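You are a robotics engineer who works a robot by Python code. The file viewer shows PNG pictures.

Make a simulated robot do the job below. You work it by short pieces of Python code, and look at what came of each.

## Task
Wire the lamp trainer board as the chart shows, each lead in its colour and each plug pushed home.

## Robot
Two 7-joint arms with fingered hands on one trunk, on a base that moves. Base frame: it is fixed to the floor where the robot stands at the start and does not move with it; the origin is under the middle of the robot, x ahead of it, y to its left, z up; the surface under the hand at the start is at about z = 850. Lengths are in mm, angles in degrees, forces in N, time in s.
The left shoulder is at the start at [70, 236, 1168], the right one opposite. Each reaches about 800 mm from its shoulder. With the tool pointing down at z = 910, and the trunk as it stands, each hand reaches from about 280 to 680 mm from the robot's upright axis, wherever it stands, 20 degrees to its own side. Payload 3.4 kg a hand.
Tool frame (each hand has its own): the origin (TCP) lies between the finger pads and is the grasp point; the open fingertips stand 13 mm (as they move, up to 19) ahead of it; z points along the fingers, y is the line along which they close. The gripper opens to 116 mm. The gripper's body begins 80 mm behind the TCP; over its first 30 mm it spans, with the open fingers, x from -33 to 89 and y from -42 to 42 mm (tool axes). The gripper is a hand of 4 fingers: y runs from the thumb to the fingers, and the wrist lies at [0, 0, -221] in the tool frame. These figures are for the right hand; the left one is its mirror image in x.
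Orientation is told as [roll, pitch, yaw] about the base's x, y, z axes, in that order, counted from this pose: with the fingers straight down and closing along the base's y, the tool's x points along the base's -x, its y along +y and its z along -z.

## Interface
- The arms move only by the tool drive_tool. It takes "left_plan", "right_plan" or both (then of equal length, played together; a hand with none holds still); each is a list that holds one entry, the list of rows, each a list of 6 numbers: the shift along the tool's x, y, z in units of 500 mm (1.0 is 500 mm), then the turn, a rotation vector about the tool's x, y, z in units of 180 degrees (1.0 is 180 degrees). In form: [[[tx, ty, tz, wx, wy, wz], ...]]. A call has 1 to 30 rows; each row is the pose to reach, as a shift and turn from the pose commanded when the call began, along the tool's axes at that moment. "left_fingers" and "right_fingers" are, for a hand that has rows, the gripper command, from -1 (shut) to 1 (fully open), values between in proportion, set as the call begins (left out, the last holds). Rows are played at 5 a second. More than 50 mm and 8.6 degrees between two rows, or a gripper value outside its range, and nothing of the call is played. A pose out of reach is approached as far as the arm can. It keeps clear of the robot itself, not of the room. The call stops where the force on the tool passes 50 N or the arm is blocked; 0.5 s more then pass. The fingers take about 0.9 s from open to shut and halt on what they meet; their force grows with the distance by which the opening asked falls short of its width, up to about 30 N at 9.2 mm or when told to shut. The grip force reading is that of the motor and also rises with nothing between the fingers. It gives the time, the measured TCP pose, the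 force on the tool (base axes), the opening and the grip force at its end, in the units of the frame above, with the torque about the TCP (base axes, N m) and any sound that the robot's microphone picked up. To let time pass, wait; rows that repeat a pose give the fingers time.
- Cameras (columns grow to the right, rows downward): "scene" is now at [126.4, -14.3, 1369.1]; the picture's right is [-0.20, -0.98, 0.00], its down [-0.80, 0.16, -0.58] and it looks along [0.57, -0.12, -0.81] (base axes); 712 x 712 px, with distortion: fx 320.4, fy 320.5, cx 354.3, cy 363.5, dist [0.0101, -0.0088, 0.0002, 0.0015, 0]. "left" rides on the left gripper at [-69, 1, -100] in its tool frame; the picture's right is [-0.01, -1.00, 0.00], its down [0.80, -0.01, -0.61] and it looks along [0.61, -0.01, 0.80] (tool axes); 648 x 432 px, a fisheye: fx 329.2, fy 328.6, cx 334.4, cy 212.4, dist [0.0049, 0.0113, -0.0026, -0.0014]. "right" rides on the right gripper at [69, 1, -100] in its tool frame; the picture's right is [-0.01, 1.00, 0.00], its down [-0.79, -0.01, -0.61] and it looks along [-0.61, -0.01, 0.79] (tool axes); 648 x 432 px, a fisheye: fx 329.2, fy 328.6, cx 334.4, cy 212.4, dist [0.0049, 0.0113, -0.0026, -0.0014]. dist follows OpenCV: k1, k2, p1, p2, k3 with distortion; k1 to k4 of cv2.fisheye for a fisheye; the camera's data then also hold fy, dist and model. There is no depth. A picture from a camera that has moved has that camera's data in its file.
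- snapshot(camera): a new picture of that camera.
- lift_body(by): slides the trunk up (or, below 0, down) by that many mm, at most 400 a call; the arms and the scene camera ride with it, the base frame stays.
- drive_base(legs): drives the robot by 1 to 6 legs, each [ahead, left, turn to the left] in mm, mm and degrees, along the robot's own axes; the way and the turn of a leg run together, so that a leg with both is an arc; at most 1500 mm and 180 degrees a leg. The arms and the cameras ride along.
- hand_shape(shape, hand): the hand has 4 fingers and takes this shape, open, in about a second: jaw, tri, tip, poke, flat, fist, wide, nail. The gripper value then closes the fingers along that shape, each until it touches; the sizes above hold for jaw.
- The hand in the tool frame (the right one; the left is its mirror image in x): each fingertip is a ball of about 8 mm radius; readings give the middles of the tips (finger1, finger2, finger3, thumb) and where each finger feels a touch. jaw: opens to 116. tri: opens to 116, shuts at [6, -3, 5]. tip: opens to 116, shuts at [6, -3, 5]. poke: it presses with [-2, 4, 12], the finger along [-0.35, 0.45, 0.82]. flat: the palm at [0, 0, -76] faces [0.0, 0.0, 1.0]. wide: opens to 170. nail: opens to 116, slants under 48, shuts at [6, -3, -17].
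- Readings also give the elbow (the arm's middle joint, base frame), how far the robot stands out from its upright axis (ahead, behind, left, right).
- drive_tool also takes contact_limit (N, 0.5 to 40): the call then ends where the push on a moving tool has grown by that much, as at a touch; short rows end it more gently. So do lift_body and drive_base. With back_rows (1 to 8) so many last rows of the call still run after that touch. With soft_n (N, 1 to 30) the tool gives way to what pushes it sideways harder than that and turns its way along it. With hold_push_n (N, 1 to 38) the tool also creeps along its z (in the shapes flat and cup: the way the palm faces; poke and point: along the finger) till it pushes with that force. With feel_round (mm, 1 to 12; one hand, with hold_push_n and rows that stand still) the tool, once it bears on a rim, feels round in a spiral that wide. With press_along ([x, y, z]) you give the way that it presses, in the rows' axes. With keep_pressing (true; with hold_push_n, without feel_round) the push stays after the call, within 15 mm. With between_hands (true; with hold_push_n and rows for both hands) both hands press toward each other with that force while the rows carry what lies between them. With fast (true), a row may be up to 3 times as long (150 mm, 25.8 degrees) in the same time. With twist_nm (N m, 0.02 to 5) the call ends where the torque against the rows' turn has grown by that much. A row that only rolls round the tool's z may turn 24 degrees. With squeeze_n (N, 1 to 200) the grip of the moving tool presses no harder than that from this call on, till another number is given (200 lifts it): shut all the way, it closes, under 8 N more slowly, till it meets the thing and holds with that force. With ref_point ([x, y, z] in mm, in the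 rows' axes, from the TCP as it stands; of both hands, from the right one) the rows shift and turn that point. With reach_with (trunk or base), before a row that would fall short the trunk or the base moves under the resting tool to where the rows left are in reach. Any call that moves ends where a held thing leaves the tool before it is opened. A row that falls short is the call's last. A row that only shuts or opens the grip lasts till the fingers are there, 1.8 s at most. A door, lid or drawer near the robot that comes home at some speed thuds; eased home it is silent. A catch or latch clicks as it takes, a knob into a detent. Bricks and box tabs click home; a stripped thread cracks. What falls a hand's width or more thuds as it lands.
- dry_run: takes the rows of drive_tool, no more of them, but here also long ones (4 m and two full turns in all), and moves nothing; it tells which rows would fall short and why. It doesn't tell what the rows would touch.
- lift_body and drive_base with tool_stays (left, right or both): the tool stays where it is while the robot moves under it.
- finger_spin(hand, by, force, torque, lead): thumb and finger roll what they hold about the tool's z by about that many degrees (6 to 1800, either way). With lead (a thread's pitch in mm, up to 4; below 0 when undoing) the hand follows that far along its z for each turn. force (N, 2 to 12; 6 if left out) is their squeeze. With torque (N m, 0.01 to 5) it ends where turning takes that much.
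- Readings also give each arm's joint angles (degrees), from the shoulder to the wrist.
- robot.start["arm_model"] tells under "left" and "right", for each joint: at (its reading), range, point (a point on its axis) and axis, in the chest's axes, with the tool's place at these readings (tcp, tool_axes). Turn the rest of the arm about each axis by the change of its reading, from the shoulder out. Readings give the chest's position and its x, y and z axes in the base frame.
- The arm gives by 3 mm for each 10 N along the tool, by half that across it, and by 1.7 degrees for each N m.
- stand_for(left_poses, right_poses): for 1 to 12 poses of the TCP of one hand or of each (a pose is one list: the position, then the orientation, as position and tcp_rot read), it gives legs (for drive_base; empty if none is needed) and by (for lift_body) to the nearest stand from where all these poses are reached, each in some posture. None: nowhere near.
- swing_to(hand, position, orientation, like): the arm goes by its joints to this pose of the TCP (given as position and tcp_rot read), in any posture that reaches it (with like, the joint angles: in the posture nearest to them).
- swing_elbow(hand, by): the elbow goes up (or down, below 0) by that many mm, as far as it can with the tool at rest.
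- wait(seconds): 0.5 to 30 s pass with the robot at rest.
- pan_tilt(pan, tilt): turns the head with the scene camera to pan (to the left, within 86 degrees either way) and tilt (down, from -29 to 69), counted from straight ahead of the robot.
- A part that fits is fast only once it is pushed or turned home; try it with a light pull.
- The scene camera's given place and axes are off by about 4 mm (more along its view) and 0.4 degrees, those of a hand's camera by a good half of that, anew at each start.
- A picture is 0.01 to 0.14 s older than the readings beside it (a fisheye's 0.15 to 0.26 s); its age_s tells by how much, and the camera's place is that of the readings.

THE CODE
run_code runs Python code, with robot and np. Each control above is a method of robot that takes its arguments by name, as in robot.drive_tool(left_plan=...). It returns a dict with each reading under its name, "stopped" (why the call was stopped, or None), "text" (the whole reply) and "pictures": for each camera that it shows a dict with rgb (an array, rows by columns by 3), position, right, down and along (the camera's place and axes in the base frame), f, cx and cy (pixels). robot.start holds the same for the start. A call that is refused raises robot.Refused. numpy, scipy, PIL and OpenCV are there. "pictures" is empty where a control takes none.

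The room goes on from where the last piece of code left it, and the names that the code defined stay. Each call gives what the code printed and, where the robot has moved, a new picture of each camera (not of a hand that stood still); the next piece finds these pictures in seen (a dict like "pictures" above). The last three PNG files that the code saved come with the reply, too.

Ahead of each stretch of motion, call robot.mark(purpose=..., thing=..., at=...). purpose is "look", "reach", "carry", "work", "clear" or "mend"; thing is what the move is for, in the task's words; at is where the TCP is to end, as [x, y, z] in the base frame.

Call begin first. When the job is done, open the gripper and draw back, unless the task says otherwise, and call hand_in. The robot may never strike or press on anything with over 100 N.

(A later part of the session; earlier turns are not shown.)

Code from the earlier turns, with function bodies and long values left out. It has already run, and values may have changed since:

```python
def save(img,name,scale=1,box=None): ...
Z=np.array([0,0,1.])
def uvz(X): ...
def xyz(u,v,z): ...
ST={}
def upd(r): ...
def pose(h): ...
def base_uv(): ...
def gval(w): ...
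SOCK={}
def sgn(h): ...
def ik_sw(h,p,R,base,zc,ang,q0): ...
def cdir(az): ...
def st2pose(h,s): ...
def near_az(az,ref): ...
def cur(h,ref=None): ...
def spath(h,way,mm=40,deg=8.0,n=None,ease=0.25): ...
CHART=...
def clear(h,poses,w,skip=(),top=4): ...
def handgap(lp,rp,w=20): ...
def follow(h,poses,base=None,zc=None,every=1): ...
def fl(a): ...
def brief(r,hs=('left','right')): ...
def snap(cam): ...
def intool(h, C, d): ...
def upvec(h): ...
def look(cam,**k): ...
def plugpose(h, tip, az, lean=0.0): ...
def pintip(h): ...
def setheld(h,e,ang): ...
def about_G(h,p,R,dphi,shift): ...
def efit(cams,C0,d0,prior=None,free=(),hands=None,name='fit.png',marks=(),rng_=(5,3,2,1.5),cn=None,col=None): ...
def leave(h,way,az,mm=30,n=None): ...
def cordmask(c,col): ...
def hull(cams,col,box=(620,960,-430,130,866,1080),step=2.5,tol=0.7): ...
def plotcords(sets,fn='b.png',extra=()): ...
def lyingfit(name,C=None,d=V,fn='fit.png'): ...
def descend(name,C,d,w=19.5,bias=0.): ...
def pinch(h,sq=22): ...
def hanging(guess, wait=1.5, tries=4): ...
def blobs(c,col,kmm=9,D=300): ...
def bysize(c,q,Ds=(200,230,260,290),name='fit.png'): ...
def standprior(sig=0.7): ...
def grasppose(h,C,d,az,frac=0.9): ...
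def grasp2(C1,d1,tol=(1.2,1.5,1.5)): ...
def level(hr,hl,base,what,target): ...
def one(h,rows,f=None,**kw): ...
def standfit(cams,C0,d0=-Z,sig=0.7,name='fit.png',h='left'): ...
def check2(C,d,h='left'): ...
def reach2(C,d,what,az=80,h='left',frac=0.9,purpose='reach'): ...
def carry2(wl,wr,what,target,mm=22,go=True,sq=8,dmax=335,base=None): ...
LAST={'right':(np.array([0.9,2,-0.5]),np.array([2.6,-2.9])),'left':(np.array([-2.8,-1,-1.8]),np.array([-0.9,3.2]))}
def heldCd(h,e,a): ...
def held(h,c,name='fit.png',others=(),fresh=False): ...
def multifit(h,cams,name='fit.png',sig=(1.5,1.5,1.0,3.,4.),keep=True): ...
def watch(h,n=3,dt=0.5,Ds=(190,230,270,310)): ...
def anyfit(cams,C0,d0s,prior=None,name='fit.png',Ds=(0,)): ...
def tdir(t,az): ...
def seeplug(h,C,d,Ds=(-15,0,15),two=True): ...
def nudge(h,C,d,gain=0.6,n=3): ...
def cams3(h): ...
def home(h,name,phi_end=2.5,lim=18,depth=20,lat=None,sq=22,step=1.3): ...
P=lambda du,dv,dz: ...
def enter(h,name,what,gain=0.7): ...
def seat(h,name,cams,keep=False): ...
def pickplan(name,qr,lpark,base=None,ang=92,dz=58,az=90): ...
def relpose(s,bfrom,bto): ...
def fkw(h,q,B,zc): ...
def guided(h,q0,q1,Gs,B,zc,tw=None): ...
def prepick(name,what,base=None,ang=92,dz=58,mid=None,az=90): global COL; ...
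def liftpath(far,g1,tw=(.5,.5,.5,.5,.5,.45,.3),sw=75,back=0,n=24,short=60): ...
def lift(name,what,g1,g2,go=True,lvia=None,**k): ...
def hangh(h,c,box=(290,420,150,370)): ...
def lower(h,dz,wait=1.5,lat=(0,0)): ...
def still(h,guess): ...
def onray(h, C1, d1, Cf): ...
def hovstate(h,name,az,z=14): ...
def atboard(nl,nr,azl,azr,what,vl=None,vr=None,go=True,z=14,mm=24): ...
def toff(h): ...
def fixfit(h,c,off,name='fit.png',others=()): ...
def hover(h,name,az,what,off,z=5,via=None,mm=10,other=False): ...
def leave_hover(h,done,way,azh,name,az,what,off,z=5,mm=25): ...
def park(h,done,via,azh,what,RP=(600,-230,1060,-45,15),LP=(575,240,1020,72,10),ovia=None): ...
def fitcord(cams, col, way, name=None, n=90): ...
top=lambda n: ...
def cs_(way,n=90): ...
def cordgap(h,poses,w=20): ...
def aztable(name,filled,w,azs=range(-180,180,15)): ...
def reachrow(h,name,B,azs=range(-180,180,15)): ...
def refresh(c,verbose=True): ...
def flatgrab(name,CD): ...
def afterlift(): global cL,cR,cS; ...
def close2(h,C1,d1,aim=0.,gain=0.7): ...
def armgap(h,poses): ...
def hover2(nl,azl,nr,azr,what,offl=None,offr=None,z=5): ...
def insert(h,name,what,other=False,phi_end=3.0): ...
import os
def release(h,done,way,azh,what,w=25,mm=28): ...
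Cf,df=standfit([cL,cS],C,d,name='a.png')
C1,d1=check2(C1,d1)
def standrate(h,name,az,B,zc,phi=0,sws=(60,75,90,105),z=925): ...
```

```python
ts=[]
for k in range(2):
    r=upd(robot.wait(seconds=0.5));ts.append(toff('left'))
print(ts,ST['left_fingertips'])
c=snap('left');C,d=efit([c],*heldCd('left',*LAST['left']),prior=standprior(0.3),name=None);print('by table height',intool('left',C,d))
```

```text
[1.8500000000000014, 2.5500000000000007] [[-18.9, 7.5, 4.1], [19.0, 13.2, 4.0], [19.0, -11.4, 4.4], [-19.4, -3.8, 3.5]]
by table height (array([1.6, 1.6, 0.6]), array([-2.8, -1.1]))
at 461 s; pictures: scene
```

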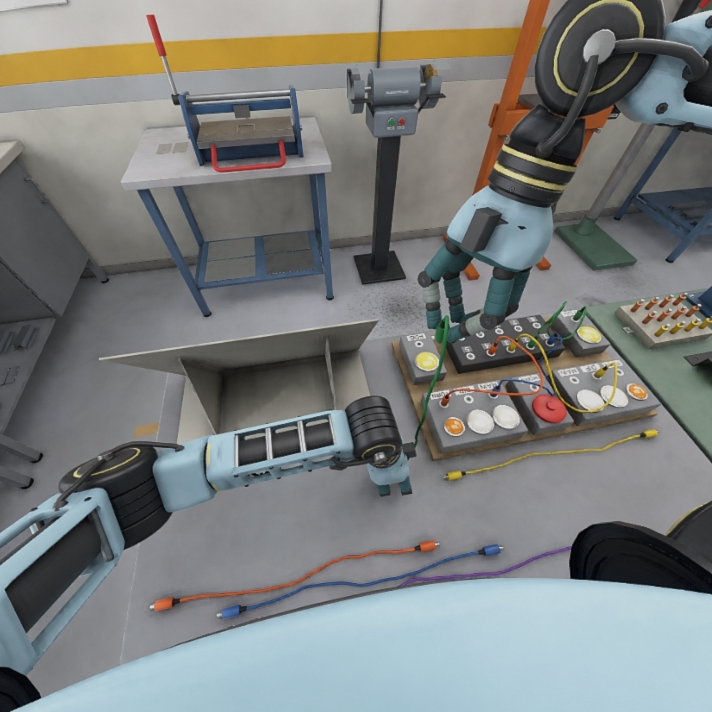

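```python
p,R=pose('left');robot.mark(purpose='mend',thing='green lead, second plug',at=fl(p+upvec('left')*2.8))
r=one('left',[(p,R),(p+upvec('left')*2.8,R),(p+upvec('left')*2.8,R),(p+upvec('left')*2.8,R)],gval(20));print('moved',uvz(pose('left')[0]-p))
C1,d1=check2(C1,d1)
```

```text
moved [ 1.1  3.  -1.1]
plug [595.3 178.  871.7] lean [-0.4 -1.8] tip z 849.2 ([43], 13.0)
in hand [0.7 0.4 0.1] [-3.1  1.2] | by table height [ 1.4  0.4 -0.4] | by size [0.5 0.4 0.3] | by first view [-2.9 -1.1 -1. ]
at 462 s; pictures: scene, left, fit.png
```

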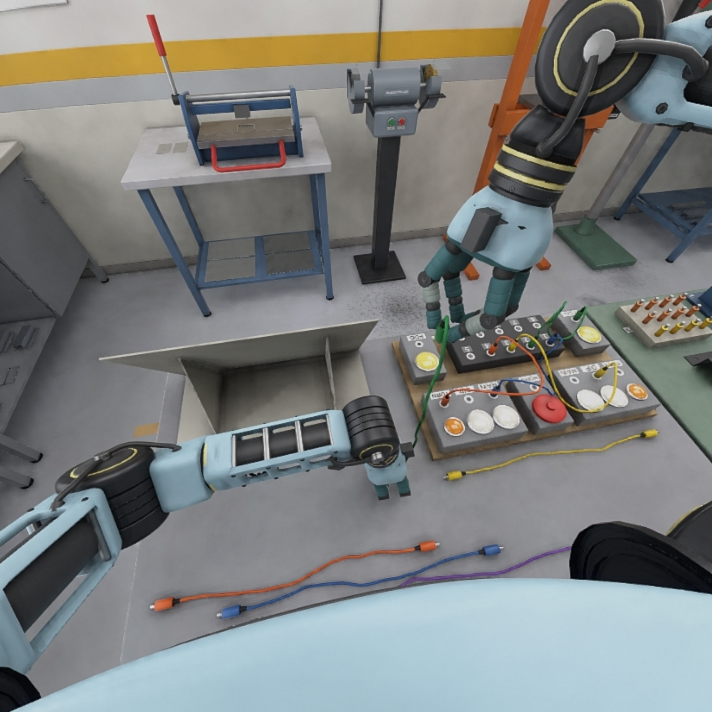

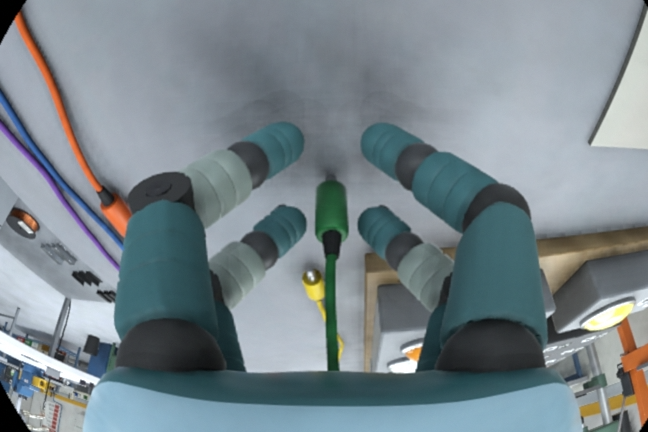

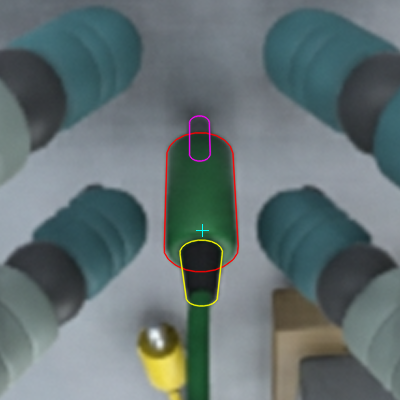

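```python
AIM=-1.2
nudge('left',C1,d1,gain=0.95,n=2)
C1,d1=check2(C1,d1);e,_=intool('left',C1,d1)
if -2.4<e[0]<0.1: c=close2('left',C1,d1,aim=-1.2,gain=0.5);print(toff('left'))
```

```text
shift [-0.3  1.9  0.2]
moved [ 1.2  0.6 -0.7]
plug [596.  178.7 871.3] lean [-0.2 -1. ] tip z 848.8 ([43], 15.6)
in hand [-0.7 -0.   0.1] [-2.4  1.1] | by table height [ 0.6 -0.  -0.9] | by size [-0.8 -0.   0.2] | by first view [-1.3  0.6 -0.4]
stopped None clock 464.6 base [295.9 323.8 -15.8] chest z 1290.8
left [596.9 178.2 878.1  84.9   1.3] F [ 0.3 -0.1  0.2] w 2.1 g 6.2 q [46.5, 4.8, -87.5, 95.3, -132.8, 78.4, 83.4] el [ 566.  555. 1100.] tips [[-18.7, 6.3, 3.6], [18.7, 13.7, 4.3], [19.2, -12.7, 4.6], [-18.3, -4.9, 4.1]]
  > left_mean force: [0.09, -0.32, -0.16]
  > left_touch: [-, [20.5, 7.5, 5.0], [20.6, -5.8, 4.1], -]
  > right_mean force: [0.32, -0.14, -0.27]
  > right_touch: [-, [-18.2, 6.8, 5.5], [-19.3, -6.8, 5.8], -]
  > stops so far: 1
left held: off -2.3 [-2.6  1.4 -0.1] [-2.  -0.1] ([30], 13.9)
-1.5500000000000007
at 465 s; pictures: scene, left, fit.png, a.png
```

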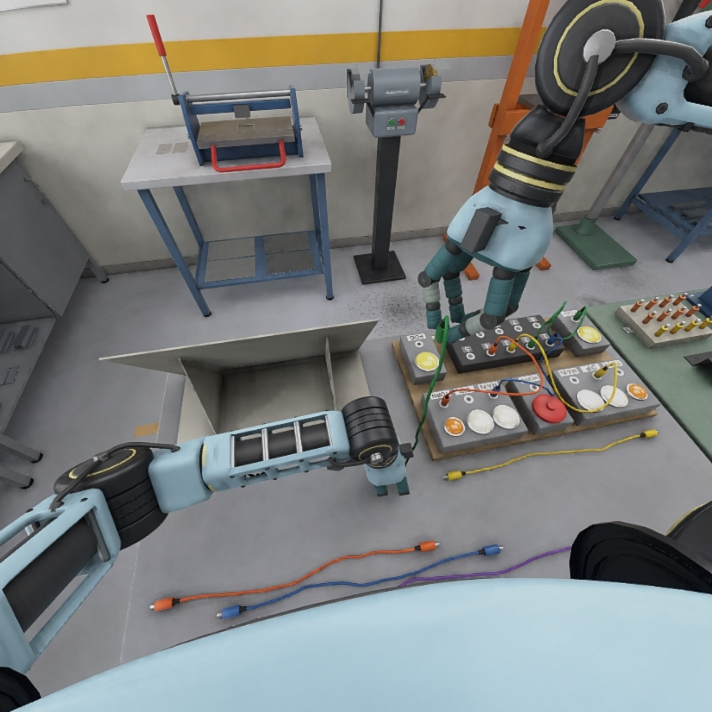

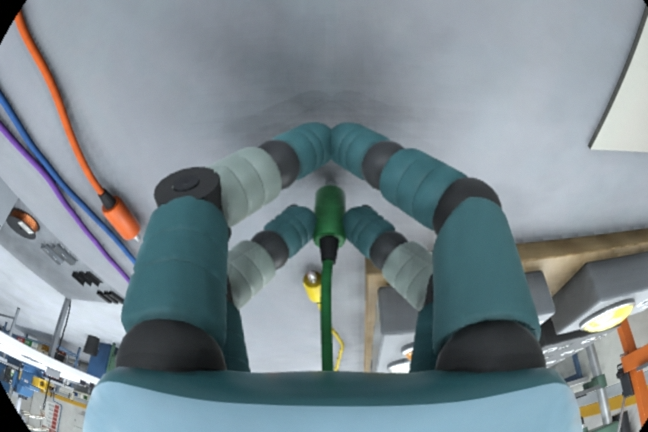

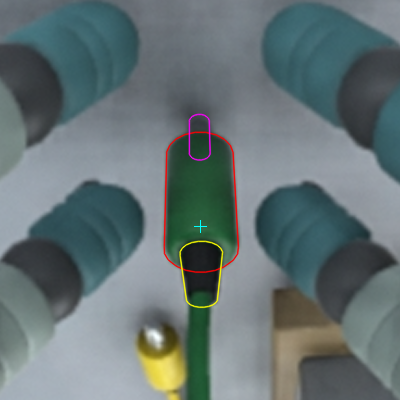

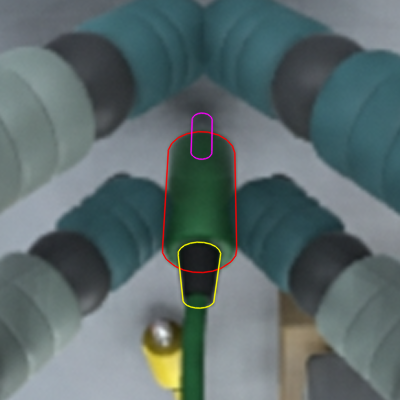

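```python
AIM=-0.2
p,R=pose('left');sh=-upvec('left')*1.6
r=one('left',[(p,R)]+[(p+sh,R)]*4,gval(19));print('moved',uvz(pose('left')[0]-p),ST['left_joint angles'])
C1,d1=check2(C1,d1)
```

```text
moved [ 0.5 -1.7  0.1] [46.5, 4.4, -87.5, 94.9, -132.8, 78.4, 83.4]
plug [596.2 177.  872. ] lean [-0.2 -1.6] tip z 849.5 ([43], 14.4)
in hand [ 0.   0.3 -0.6] [-2.9  1. ] | by table height [ 0.4  0.3 -0.9] | by size [-0.   0.3 -0.6] | by first view [1.6 0.6 0.1]
at 466 s; pictures: scene, left, fit.png
```

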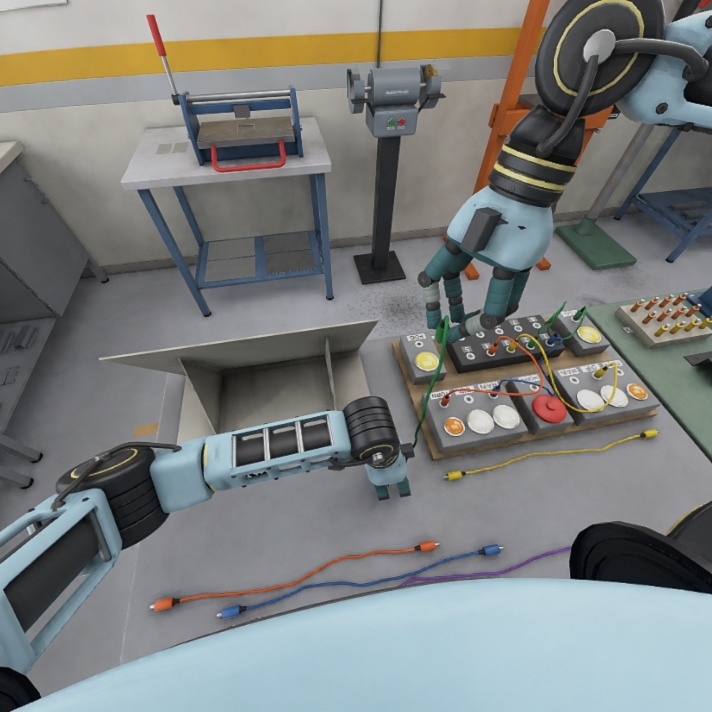

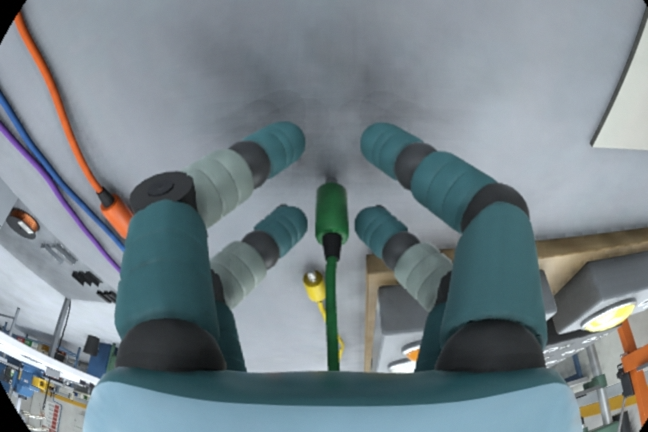

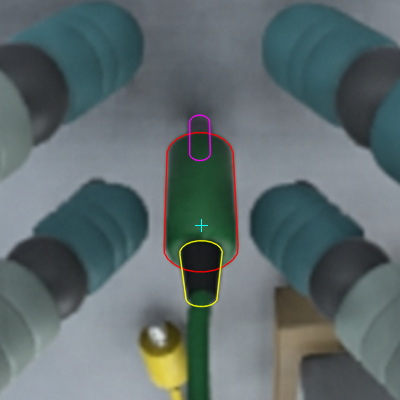

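```python
c=close2('left',C1,d1,gain=0.);print(toff('left'))
for B in((325,70,0),(325,120,0)):
    for zc in(1290,1330):
        print(B,zc,'L',standrate('left','RFOG',95,B,zc,2,(75,90,105,120)),'R',standrate('right','5',20,B,zc,-11,(90,)))
print(CHART[CHART[:,2]>1100][:3].round(),CHART[:,1].min())
```

```text
stopped None clock 468.0 base [295.9 323.8 -15.8] chest z 1290.8
left [596.5 177.8 878.4  84.9   1.3] F [ 0.8 -0.2 -0.1] w 3.3 g 6.4 q [46.5, 4.4, -87.5, 94.9, -132.8, 78.4, 83.4] el [ 569.  554. 1102.] tips [[-18.0, 6.6, 2.2], [19.5, 12.4, 4.5], [19.3, -12.2, 4.6], [-19.7, -5.4, 3.8]]
  > left_mean force: [-0.05, 0.11, 0.31]
  > left_touch: [-, [17.8, 7.7, 4.9], [17.4, -6.3, 5.4], -]
  > right_mean force: [0.05, -0.09, -0.28]
  > right_touch: [-, [-18.9, 6.5, 5.0], [-19.3, -6.8, 4.4], -]
  > stops so far: 1
left held: off 2.1 [ 0.5  0.9 -1. ] [-3.5  1.1] ([30], 17.3)
1.3999999999999986
(325, 70, 0) 1290 L [(75, 35, 62, -3), (90, 35, 62, 11), (105, 34, 62, 22), (120, 23, 62, 31)] R [(90, 16, 23, 196)]
(325, 70, 0) 1330 L [(75, 32, 55, 7), (90, 32, 55, 17), (105, 31, 55, 26), (120, 22, 55, 34)] R far
(325, 120, 0) 1290 L [(75, 25, 52, 0), (90, 25, 52, 11), (105, 24, 52, 20), (120, 20, 52, 27)] R [(90, 16, 37, 196)]
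(325, 120, 0) 1330 L [(75, 22, 44, 9), (90, 22, 44, 16), (105, 20, 44, 23), (120, 17, 44, 30)] R [(90, 17, 19, 191)]
[[ 763.  194. 1116.]
 [ 763.  214. 1116.]
 [ 763.  234. 1116.]] 194.0
at 468 s; pictures: scene, left, a.png
```

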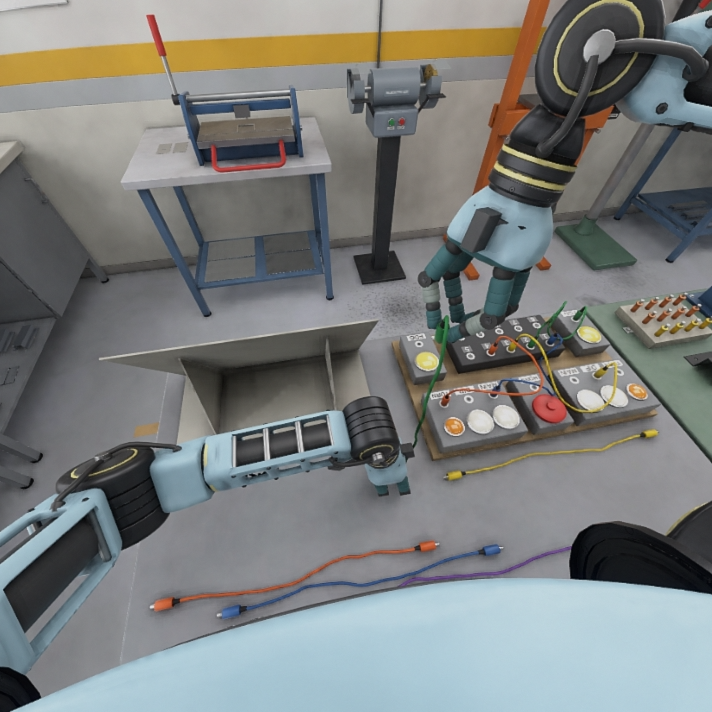

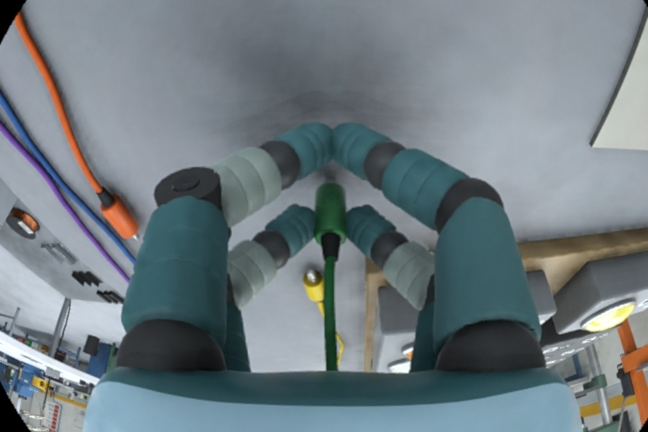

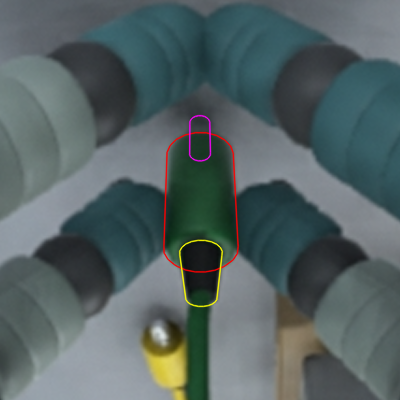

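```python
LAST['left']=(np.array([1.2,0.9,-1.2]),np.array([-3.5,1.0]));setheld('left',*LAST['left'])
wl=[[598,200,950,86,1],[640,295,1110,92,2]]
wr=[[645,125,1205,-52,-3],[680,80,1130,-25,-9]]
if carry2(wl,wr,'green lead to RIGHT FOG and 5','RFOG',mm=25,base=(322,100)):
    cR=look('right');cL=look('left');cS=look('scene');print(toff('left'),toff('right'))
```

```text
13 [336, 309, 284, 261, 240, 223, 210, 202, 200, 204, 213, 219, 219] (81, 'wrist', 'Btip', 1) [(46.8, 'table', 'Atip', 0), (70.5, 'chart', 'Afin', 11)] [(89.7, 'chart', 'Afin', 10), (161.6, 'plugRTURN', 'Atip', 11)]
end q [  62.   20.  -59.  121. -104.  107.   91.] elbow [ 607.  631. 1182.] maxerr 0.0 min margin 8 low elbow 1106
end q [ 124.   55. -126.  100.  -52.   92.  -30.] elbow [ 522. -124. 1373.] maxerr 0.0 min margin 21 low elbow 1373
every row is in reach
stopped None clock 476.2 base [322.7 103.4 -16.1] chest z 1291.8
left [ 667.4   77.8 1110.5   91.8    2. ] F [ 0.6  0.2 -0.7] w 3.9 g 8.2 q [70.6, 24.1, -66.4, 121.7, -99.0, 99.1, 93.7] el [ 640.  431. 1216.] tips [[-18.0, 6.6, 2.2], [19.5, 12.4, 4.5], [19.3, -12.2, 4.6], [-19.2, -6.0, 2.6]]
right [ 706.6 -136.7 1130.8  -24.9   -9. ] F [ 0.2 -0.5 -0.1] w 3.0 g 7.6 q [124.0, 56.6, -125.9, 101.4, -52.4, 91.6, -28.7] el [ 548. -343. 1373.] tips [[19.3, 5.5, 2.2], [-19.3, 12.0, 5.1], [-18.7, -12.7, 3.5], [19.2, -5.0, 2.8]]
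  > left_touch: [-, [17.6, 7.6, 4.4], [18.2, -5.7, 5.2], -]
  > right_touch: [-, [-19.7, 7.0, 5.1], [-19.2, -7.2, 4.5], -]
  > stops so far: 1
right reg ['RDIP'] [-3.2 -1.3  0. ] [-0.01, 0.05, 0.03] res 0.1
left reg ['5', '10', 'RFOG'] [-0.4 -0.7 -0.3] [-0.0, 0.04, -0.0] res 0.2
scene reg ['7', '8', '9', '5', '10', 'LTURN', 'RFOG'] [ 0.4  0.  -0.2] [0.02, -0.01, 0.04] res 0.2
1.1000000000000014 -0.4499999999999993
at 476 s; pictures: scene, right, left
```

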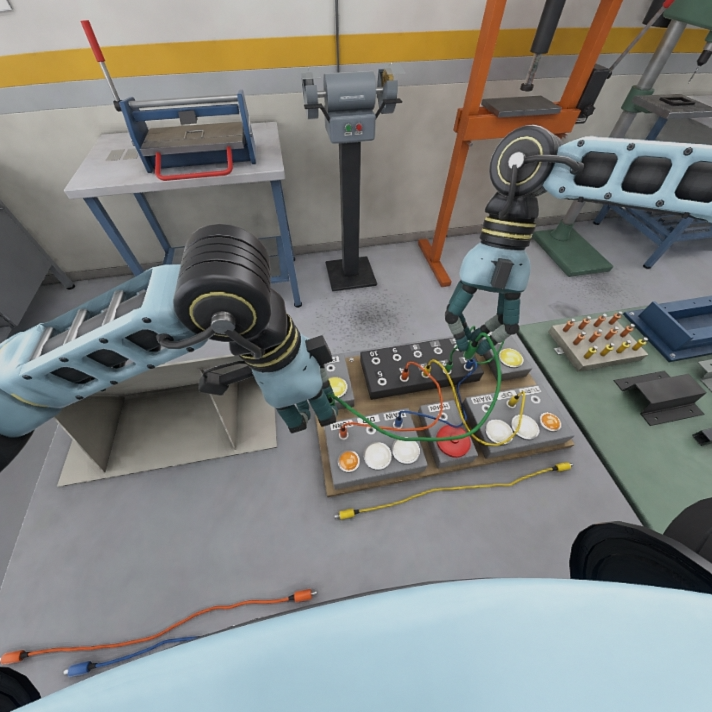

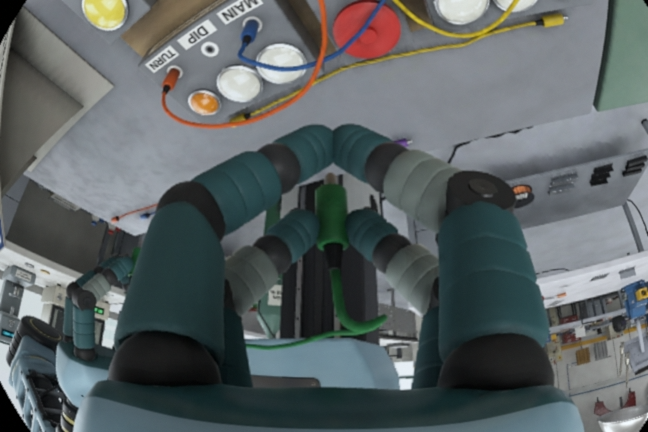

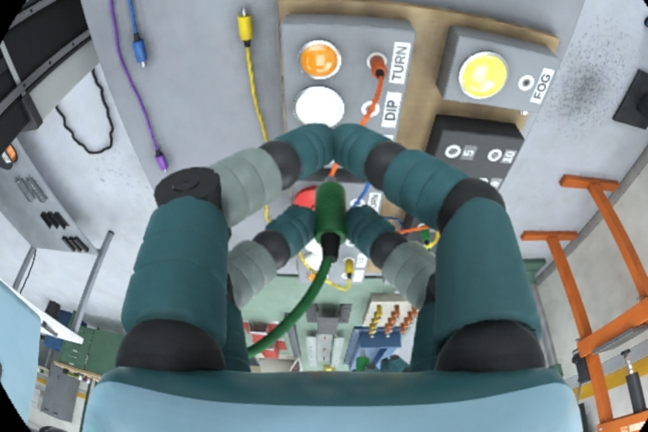

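```python
wl=[[790,62,1080,94,2],[870,58,1005,95,3]]
wr=[[750,-115,1090,-10,-10],[795,-85,1035,8,-11]]
def realgap(h):
    p,R=pose(h);w=uvz(p-221.4*R[:,2]);el=uvz(ST[h+'_elbow']);S=w+np.linspace(0,1,20)[:,None]*(el-w);return round(np.linalg.norm(S[:,None]-CHART[None],axis=2).min()-50),w.round(),el.round()
print(armgap('left',spath('left',[cur('left',92)]+wl,mm=20)))
if carry2(wl,wr,'green lead to RIGHT FOG and 5','RFOG',mm=24):
    print(realgap('left'));dn=[st2pose('left',[872,58,z,95,3]) for z in range(1000,915,-10)];print(armgap('left',dn),follow('left',dn))
    cL=look('left');cR=look('right');cS=look('scene')
```

```text
51
12 [212, 204, 196, 190, 185, 181, 177, 173, 169, 166, 164, 164] (74, 'wrist', 'wrist', 11) [(26.3, 'chart', 'cam', 4), (82.1, 'fR', 'Atip', 10)] [(66.5, 'plug4', 'Atip', 9), (81.5, 'plug3', 'Atip', 10)]
end q [  71.    7.  -73.   63. -107.   84.   57.] elbow [ 656.  346. 1212.] maxerr 0.0 min margin 16 low elbow 1212
end q [ 100.   21. -122.   62.  -56.   94.  -66.] elbow [ 655. -209. 1322.] maxerr 0.0 min margin 21 low elbow 1322
every row is in reach
stopped None clock 479.1 base [322.7 103.5 -16.1] chest z 1292.9
left [ 869.2   58.8 1003.8   94.7    3.1] F [ 0.  -0.1  0.8] w 3.9 g 9.0 q [71.2, 7.3, -73.1, 64.3, -106.7, 84.1, 57.7] el [ 658.  351. 1210.] tips [[-18.0, 6.6, 2.2], [19.5, 12.4, 4.5], [19.3, -12.2, 4.6], [-19.2, -6.0, 2.6]]
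right [ 796.4  -86.2 1034.9    8.2  -11.2] F [ 0.5 -0.7  0.4] w 3.0 g 7.8 q [100.0, 23.3, -120.9, 64.7, -57.5, 93.8, -64.4] el [ 657. -216. 1324.] tips [[19.3, 5.5, 2.2], [-19.3, 12.0, 5.1], [-18.7, -12.7, 3.5], [19.2, -5.0, 2.8]]
  > left_touch: [-, [17.9, 8.4, 3.8], [18.9, -6.0, 5.1], -]
  > right_touch: [-, [-19.9, 6.5, 5.3], [-19.0, -7.2, 5.7], -]
  > stops so far: 1
(50, array([ 865.,  124., 1221.]), array([ 658.,  351., 1210.]))
-8 end q [  65.    4.  -76.   53. -110.   74.   51.] elbow [ 645.  328. 1183.] maxerr 0.0 min margin 27 low elbow 1183
left reg ['RDIP', 'RFOG'] [-2.3 -0.1  0.7] [0.0, 0.05, -0.04] res 0.2
right reg ['RDIP'] [-2.7  0.7  1.1] [0.05, 0.05, 0.01] res 0.2
scene reg ['7', '8', '9', '5', '10', 'LMAIN', 'LTURN', 'RFOG'] [ 0.5  0.1 -0.3] [0.02, 0.0, 0.05] res 0.1
at 479 s; pictures: scene, right, left
```

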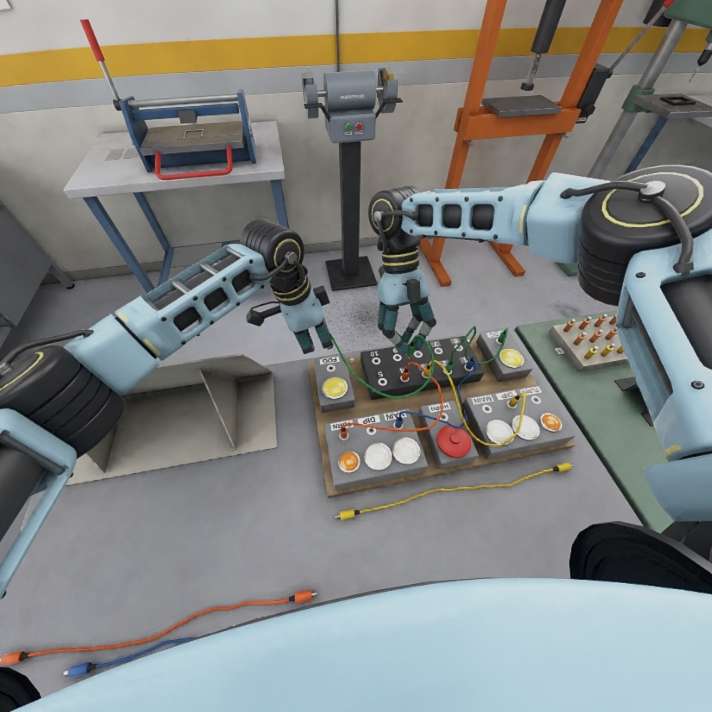

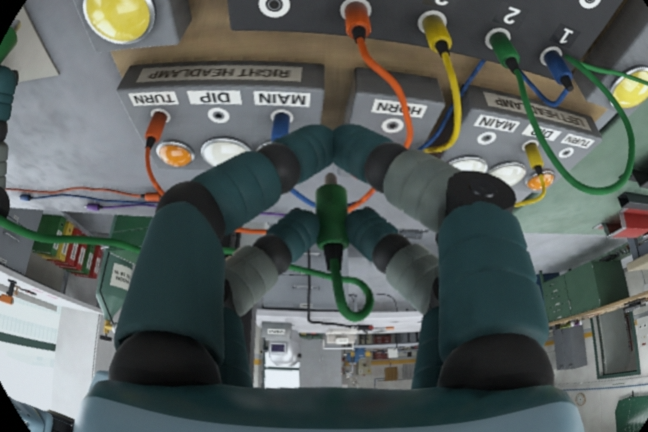

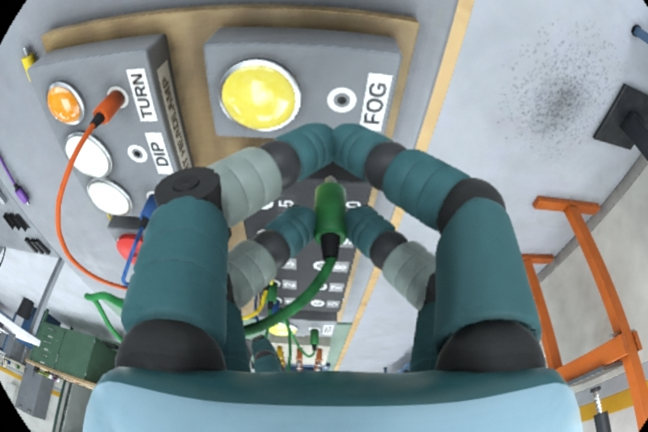

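```python
r=upd(robot.swing_elbow(hand='left',by=105));brief(r,['left']);print(realgap('left'))
dn=[st2pose('left',[872,58,z,95,3]) for z in range(1000,915,-10)];print(armgap('left',dn),follow('left',dn))
cL=look('left');fixfit('left',cL,1.3)
```

```text
stopped None clock 480.6 base [322.7 103.5 -16.1] chest z 1293.1
left [ 869.6   58.5 1003.9   94.7    3.1] F [-0.5  0.1 -0.5] w 3.9 g 8.1 q [97.2, 5.2, -116.2, 64.4, -64.7, 60.4, 56.1] el [ 669.  342. 1316.] tips [[-18.0, 6.6, 2.2], [19.5, 12.4, 4.5], [19.3, -12.2, 4.6], [-19.2, -6.0, 2.6]]
  > left_touch: [-, [18.2, 8.6, 4.3], [19.6, -6.7, 5.0], -]
  > right_touch: [-, [-20.5, 7.5, 5.4], [-18.2, -6.3, 5.3], -]
  > stops so far: 1
(90, array([ 864.,  123., 1221.]), array([ 669.,  342., 1316.]))
22 end q [  86.    1. -119.   53.  -66.   55.   50.] elbow [ 666.  317. 1260.] maxerr 0.0 min margin 24 low elbow 1260
left reg ['6', 'RDIP', 'RFOG'] [ 0.2 -0.3 -0.4] [-0.01, -0.04, 0.01] res 0.2
left fixed-depth fit [ 1.3  1.2 -1.6] [-3.4  0.9] ([29], 28.6)
at 481 s; pictures: scene, fit.png
```

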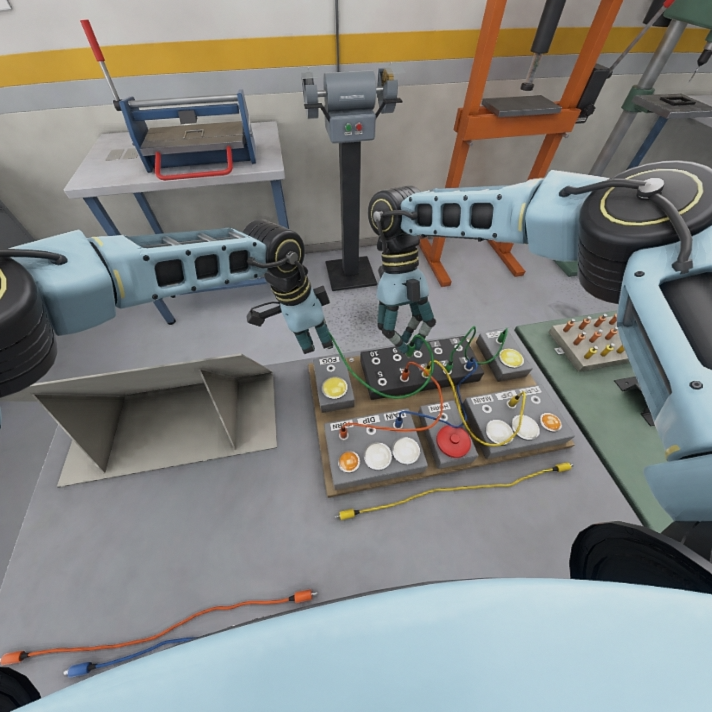

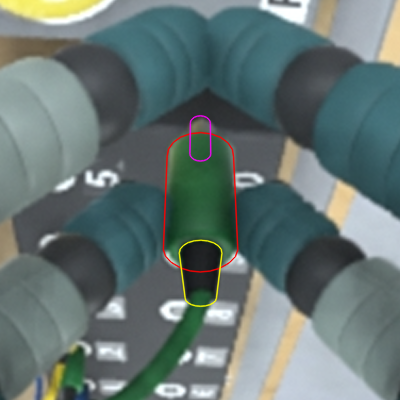

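```python
for az in(80,88,95):
    dn=[plugpose('left',xyz(*SOCK['RFOG'])+Z*z,az) for z in (70,50,30,10,0,-9.5)];print(az,clear('left',dn,14,top=4),armgap('left',dn),follow('left',dn))
e=hover('left','RFOG',84,'green plug to RIGHT FOG',1.0,z=6,mm=16);print(realgap('left'))
```

```text
80 [(2.2, 'fogR', 'Atip', 5), (8.4, 'fR', 'Btip', 5), (36.8, 'plate', 'Atip', 5), (37.3, 'chart', 'cam', 5)] 22 end q [  83.   -3. -116.   44.  -65.   60.   30.] elbow [ 662.  301. 1247.] maxerr 0.0 min margin 20 low elbow 1247
88 [(1.9, 'fogR', 'Atip', 5), (8.4, 'fR', 'Btip', 5), (25.7, 'chart', 'cam', 5), (36.8, 'plate', 'Atip', 5)] 22 end q [  84.   -1. -118.   49.  -66.   57.   42.] elbow [ 664.  310. 1254.] maxerr 0.0 min margin 22 low elbow 1254
95 [(1.8, 'fogR', 'Atip', 5), (8.6, 'fR', 'Btip', 5), (18.2, 'chart', 'cam', 5), (36.8, 'plate', 'Atip', 5)] 22 end q [  86.    0. -119.   53.  -67.   55.   51.] elbow [ 665.  315. 1261.] maxerr 0.0 min margin 23 low elbow 1261
[872.9  56.4 934.2  84.    3.4] [(17.4, 'fogR', 'Atip', 4), (19.7, 'fR', 'Btip', 4), (38.3, 'chart', 'cam', 6)]
None touch off 0.6999999999999993
left reg ['6', '7', '8', '9', '10', 'RDIP'] [-0.2 -0.5  1.1] [0.04, 0.09, 0.07] res 0.2
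left fixed-depth fit [ 1.   1.1 -1.5] [-3.3  0.5] ([28], 19.4)
tip - socket [ 2.8 -1.1  7.3] lean [0.1 0. ]
(35, array([ 880.,  120., 1153.]), array([ 665.,  313., 1260.]))
at 482 s; pictures: scene, left, fit.png
```

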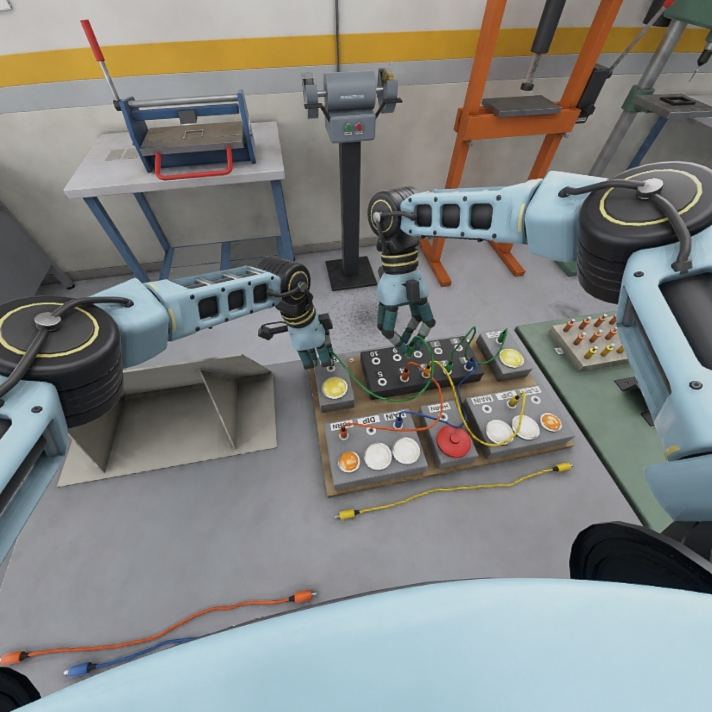

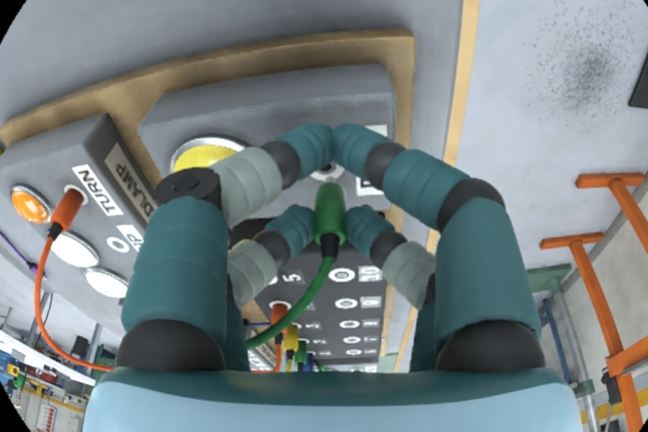

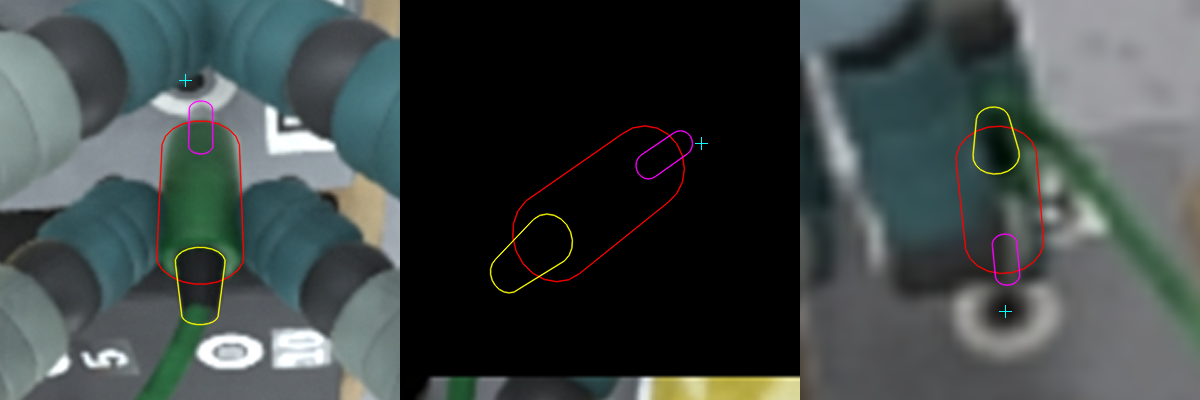

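```python
def insert(h,name,what,other=False,phi_end=3.0,gain=0.7):
    c=enter(h,name,what,gain);os.replace('a.png','b.png');cams=[c]+([look('left' if h=='right' else 'right',verbose=False)] if other else [])
    z_hand=uvz(pintip(h)[0]-xyz(*SOCK[name]))[2];lat,e=seat(h,name,cams);t=toff(h)
    if t is None or abs(t)>2.2 or (z_hand+e[2])/2>-1.4 or np.hypot(*e[:2])>2.2: print('NOT PUSHED');return False
    ok=home(h,name,phi_end=phi_end,lat=lat*0.6,depth=21);print('snap',ok);return ok
ok=insert('left','RFOG','green plug into RIGHT FOG',phi_end=5,gain=0.58);print(realgap('left'))
```

```text
stopped stopped in row 10 (left hand): the force on the tool changed by as much as was asked; the commanded pose now lies on the row's line, as far along as the tool got clock 484.8 base [322.7 103.5 -16.1] chest z 1293.1
left [873.3  55.5 924.7  84.    3.2] F [ 0.4 -0.3  0.8] w 3.9 g 7.8 q [85.1, -0.9, -116.3, 49.5, -66.7, 58.6, 38.1] el [ 666.  314. 1256.] tips [[-18.0, 6.6, 2.2], [19.3, 12.7, 4.0], [19.3, -12.2, 4.6], [-19.2, -6.0, 2.6]]
  > left_touch: [-, [17.8, 8.3, 4.6], [18.4, -5.4, 4.6], -]
  > right_touch: [-, [-20.2, 7.9, 5.1], [-18.6, -6.6, 4.7], -]
  > stops so far: 1
  > stopped in row 10 (left hand): the force on the tool changed by as much as was asked; the commanded pose now lies on the row's line, as far along as the tool got
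left reg ['6', '7', '8', '9', '10', 'RDIP'] [ 0.2 -0.4  0.8] [-0.05, 0.02, -0.01] res 0.1
tip - socket [-0.2 -1.1 -2.8]
left multi [-0.6  0.9 -0.4] [-0.4  0.7] ([25], 21.9)
hold point to axis [0.3 2.7 0. ] tip [-0.1 -1.2 -3.9]
stopped stopped in row 15 (left hand): the force on the tool changed by as much as was asked; the commanded pose now lies on the row's line, as far along as the tool got clock 488.3 base [322.7 103.5 -16.1] chest z 1292.9
left [872.9  56.  917.8  83.7   4.2] F [-0.1 -0.2  5.3] w 4.4 g 22.3 q [84.0, -2.3, -116.7, 47.2, -67.2, 58.9, 37.5] el [ 664.  307. 1254.] tips [[-19.3, 4.4, 3.2], [19.0, 12.5, 3.0], [19.2, -10.5, 3.6], [-17.9, -5.3, 3.3]]
  > left_touch: [-, [17.9, 8.7, 4.0], [19.1, -6.2, 3.4], -]
  > right_touch: [-, [-20.1, 6.3, 4.5], [-19.2, -7.6, 5.5], -]
  > heard: snap
  > stops so far: 1
  > stopped in row 15 (left hand): the force on the tool changed by as much as was asked; the commanded pose now lies on the row's line, as far along as the tool got
left reg ['7', '8', '9', '5', '10', 'RDIP'] [ 0.5 -0.8 -0.4] [0.01, 0.01, -0.01] res 0.2
G over face 17.746785200860472
snap True
(23, array([ 876.,  117., 1136.]), array([ 664.,  307., 1254.]))
at 488 s; pictures: scene, left, b.png, fit.png, a.png
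```

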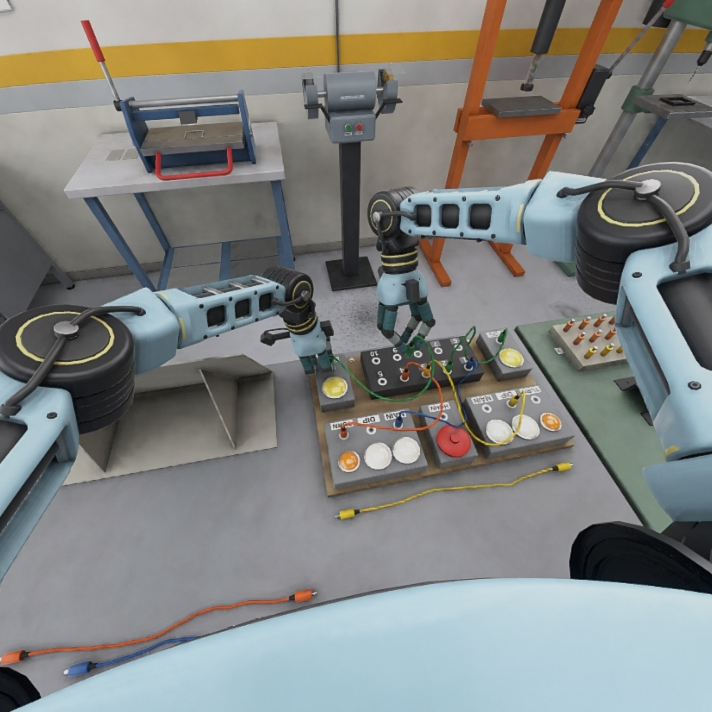

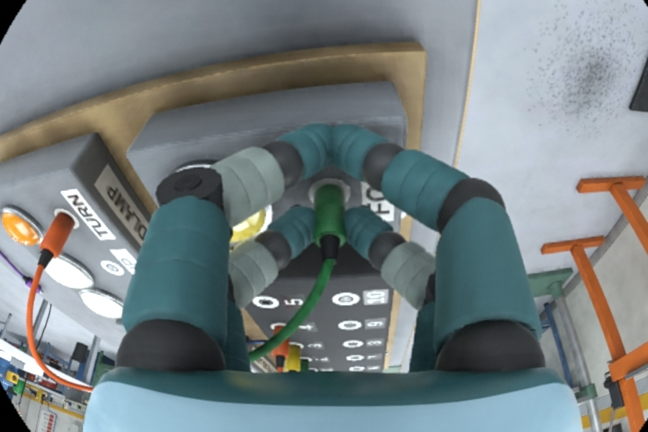

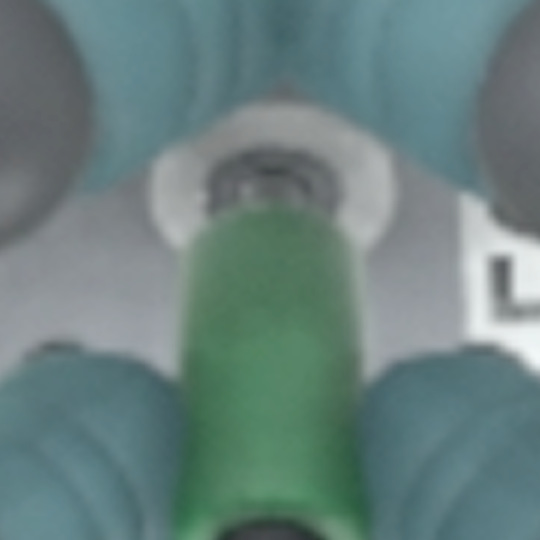

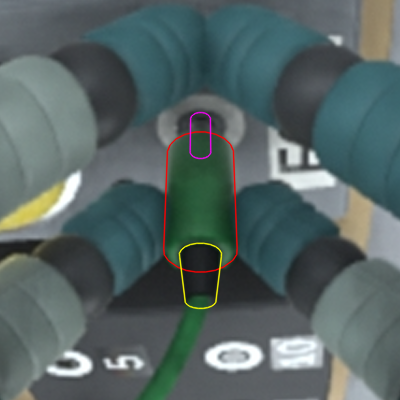

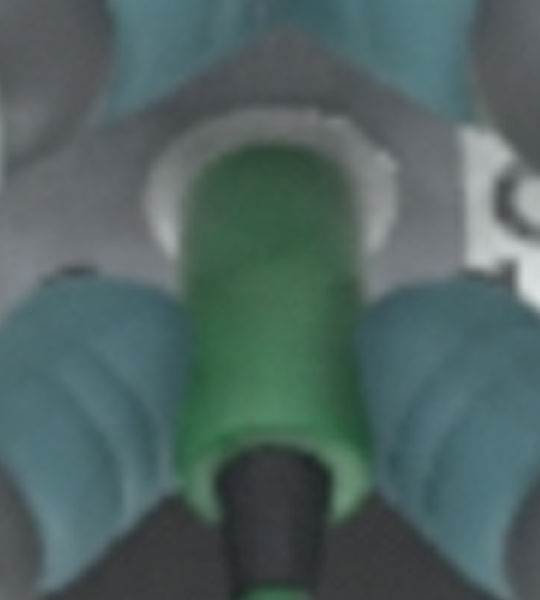

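```python
if release('left','RFOG',[[872,66,1010,86,4],[845,48,1075,92,4],[750,48,1085,112,3],[690,70,1050,128,0]],84,'green plug in RIGHT FOG',mm=30):
    cs=[look('right'),look('left'),look('scene',verbose=False)];fixfit('right',cs[0],-0.6,'a.png')
    dn=[plugpose('right',xyz(*SOCK['5'])+Z*z,22) for z in (70,50,30,10,0,-3)];print(clear('right',dn,14),cordgap('right',dn),follow('right',dn),handgap([pose('left')]*6,dn))
```

```text
15 [(15.4, 'plugRFOG', 'Btip', 0), (29.6, 'fR', 'Btip', 0), (32.6, 'fogR', 'Atip', 0)] (66, 'Btip', 'Afin', 7) 24 {'y3': (216, 'Btip'), 'b1': (125, 'Btip'), 'g2': (252, 'Btip'), 'o4': (63, 'Btip')} every row is in reach
stopped None clock 491.9 base [322.7 103.5 -16.1] chest z 1292.2
left [ 690.8   69.4 1049.1  128.     0.5] F [-0.5 -0.5 -0.1] w 25.5 g 0.1 q [127.1, 11.3, -124.5, 122.9, -81.9, 41.8, 140.0] el [ 621.  373. 1441.] tips [[-18.8, 20.6, 4.7], [18.5, 19.8, 3.5], [19.2, -20.8, 4.2], [-19.2, -20.8, 5.3]]
  > right_touch: [-, [-19.9, 7.1, 4.5], [-19.0, -7.5, 4.6], -]
  > stops so far: 1
right reg ['RDIP', 'HORN', 'LMAIN', 'LTURN'] [-2.8 -0.8  1.3] [-0.05, 0.08, -0.03] res 0.3
left reg ['8', '9', '5'] [ 0.4 -0.6  0.3] [-0.03, -0.01, -0.02] res 0.1
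right fixed-depth fit [-0.6 -0.4 -1.8] [12.4 -2. ] ([31], 12.1)
[(-2.0, 'fuse', 'Atip', 5), (20.1, 'plug4', 'Bfin', 5), (27.4, 'fogR', 'Afin', 5), (33.0, 'plate', 'Atip', 5)] {'y3': (66, 'Bfin'), 'b1': (91, 'Btip'), 'g2': (109, 'Bfin'), 'o4': (20, 'Bfin')} end q [  79.   -3. -126.   25.  -62.   94.  -86.] elbow [ 657.  -95. 1226.] maxerr 0.0 min margin 18 low elbow 1226 (118, 'Btip', 'Bfin', 0)
at 492 s; pictures: scene, left, a.png
```

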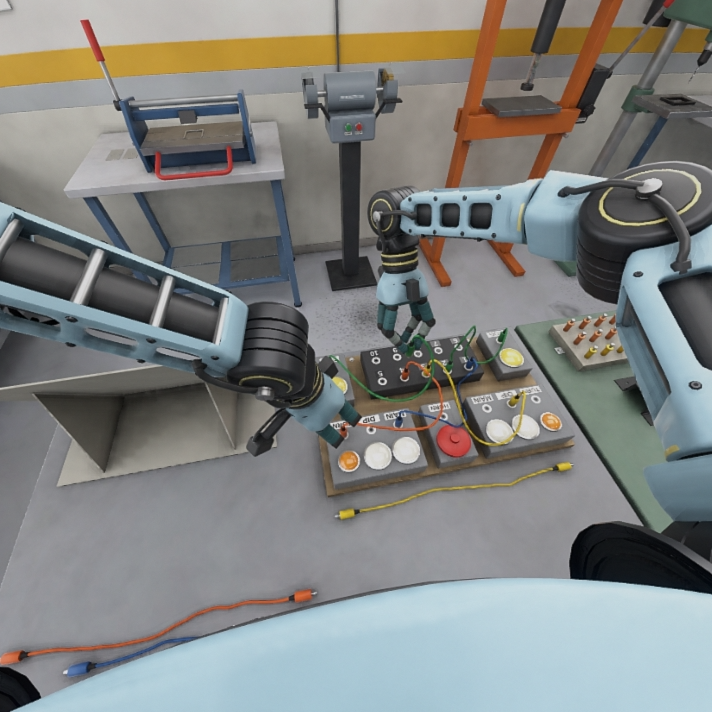

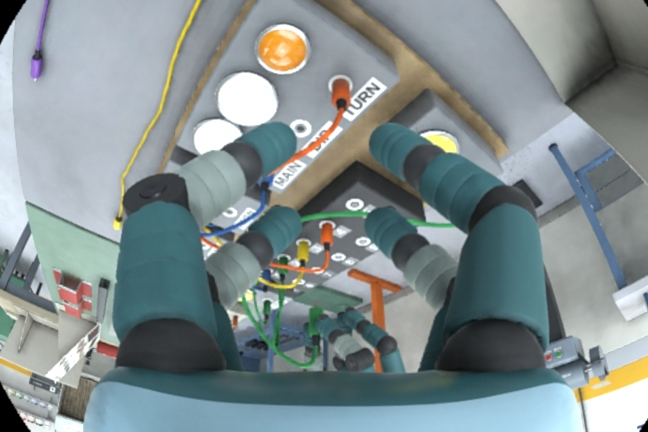

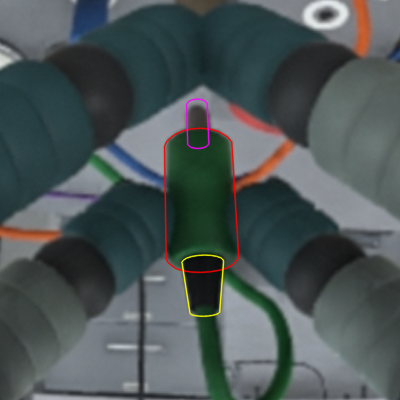

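```python
import inspect
cR=look('right');cL=look('left');cS=look('scene')
save(cR['rgb'],'a.png',2);save(cL['rgb'],'b.png',2);save(cS['rgb'],'s.png',3,(180,230,520,500))
print(cur('right',0),cur('left',120),base_uv(),ST['chest position'],ST['right_joint angles'],ST['left_joint angles'],toff('right'))
```

```text
right reg ['RDIP', 'HORN', 'LMAIN', 'LTURN'] [-2.8 -0.8  1.3] [-0.05, 0.08, -0.03] res 0.3
left reg ['8', '9', '5'] [ 0.4 -0.6  0.3] [-0.03, -0.01, -0.02] res 0.1
scene reg ['7', '8', '9', '5', '10', 'LMAIN', 'LTURN'] [ 0.3  0.  -0.3] [0.01, 0.0, 0.03] res 0.1
[ 792.9  -85.4 1034.4    8.2  -11.3] [ 690.1   69.5 1050.   128.1    0.5] (np.float64(322.68514417823013), np.float64(103.45162022256997), -16.1) [346.3, 11.9, 1292.2] [100.7, 22.7, -122.4, 64.4, -56.3, 93.2, -64.9] [127.1, 11.3, -124.5, 122.9, -81.9, 41.8, 140.0] -0.4499999999999993
at 492 s; pictures: a.png, b.png, s.png
```

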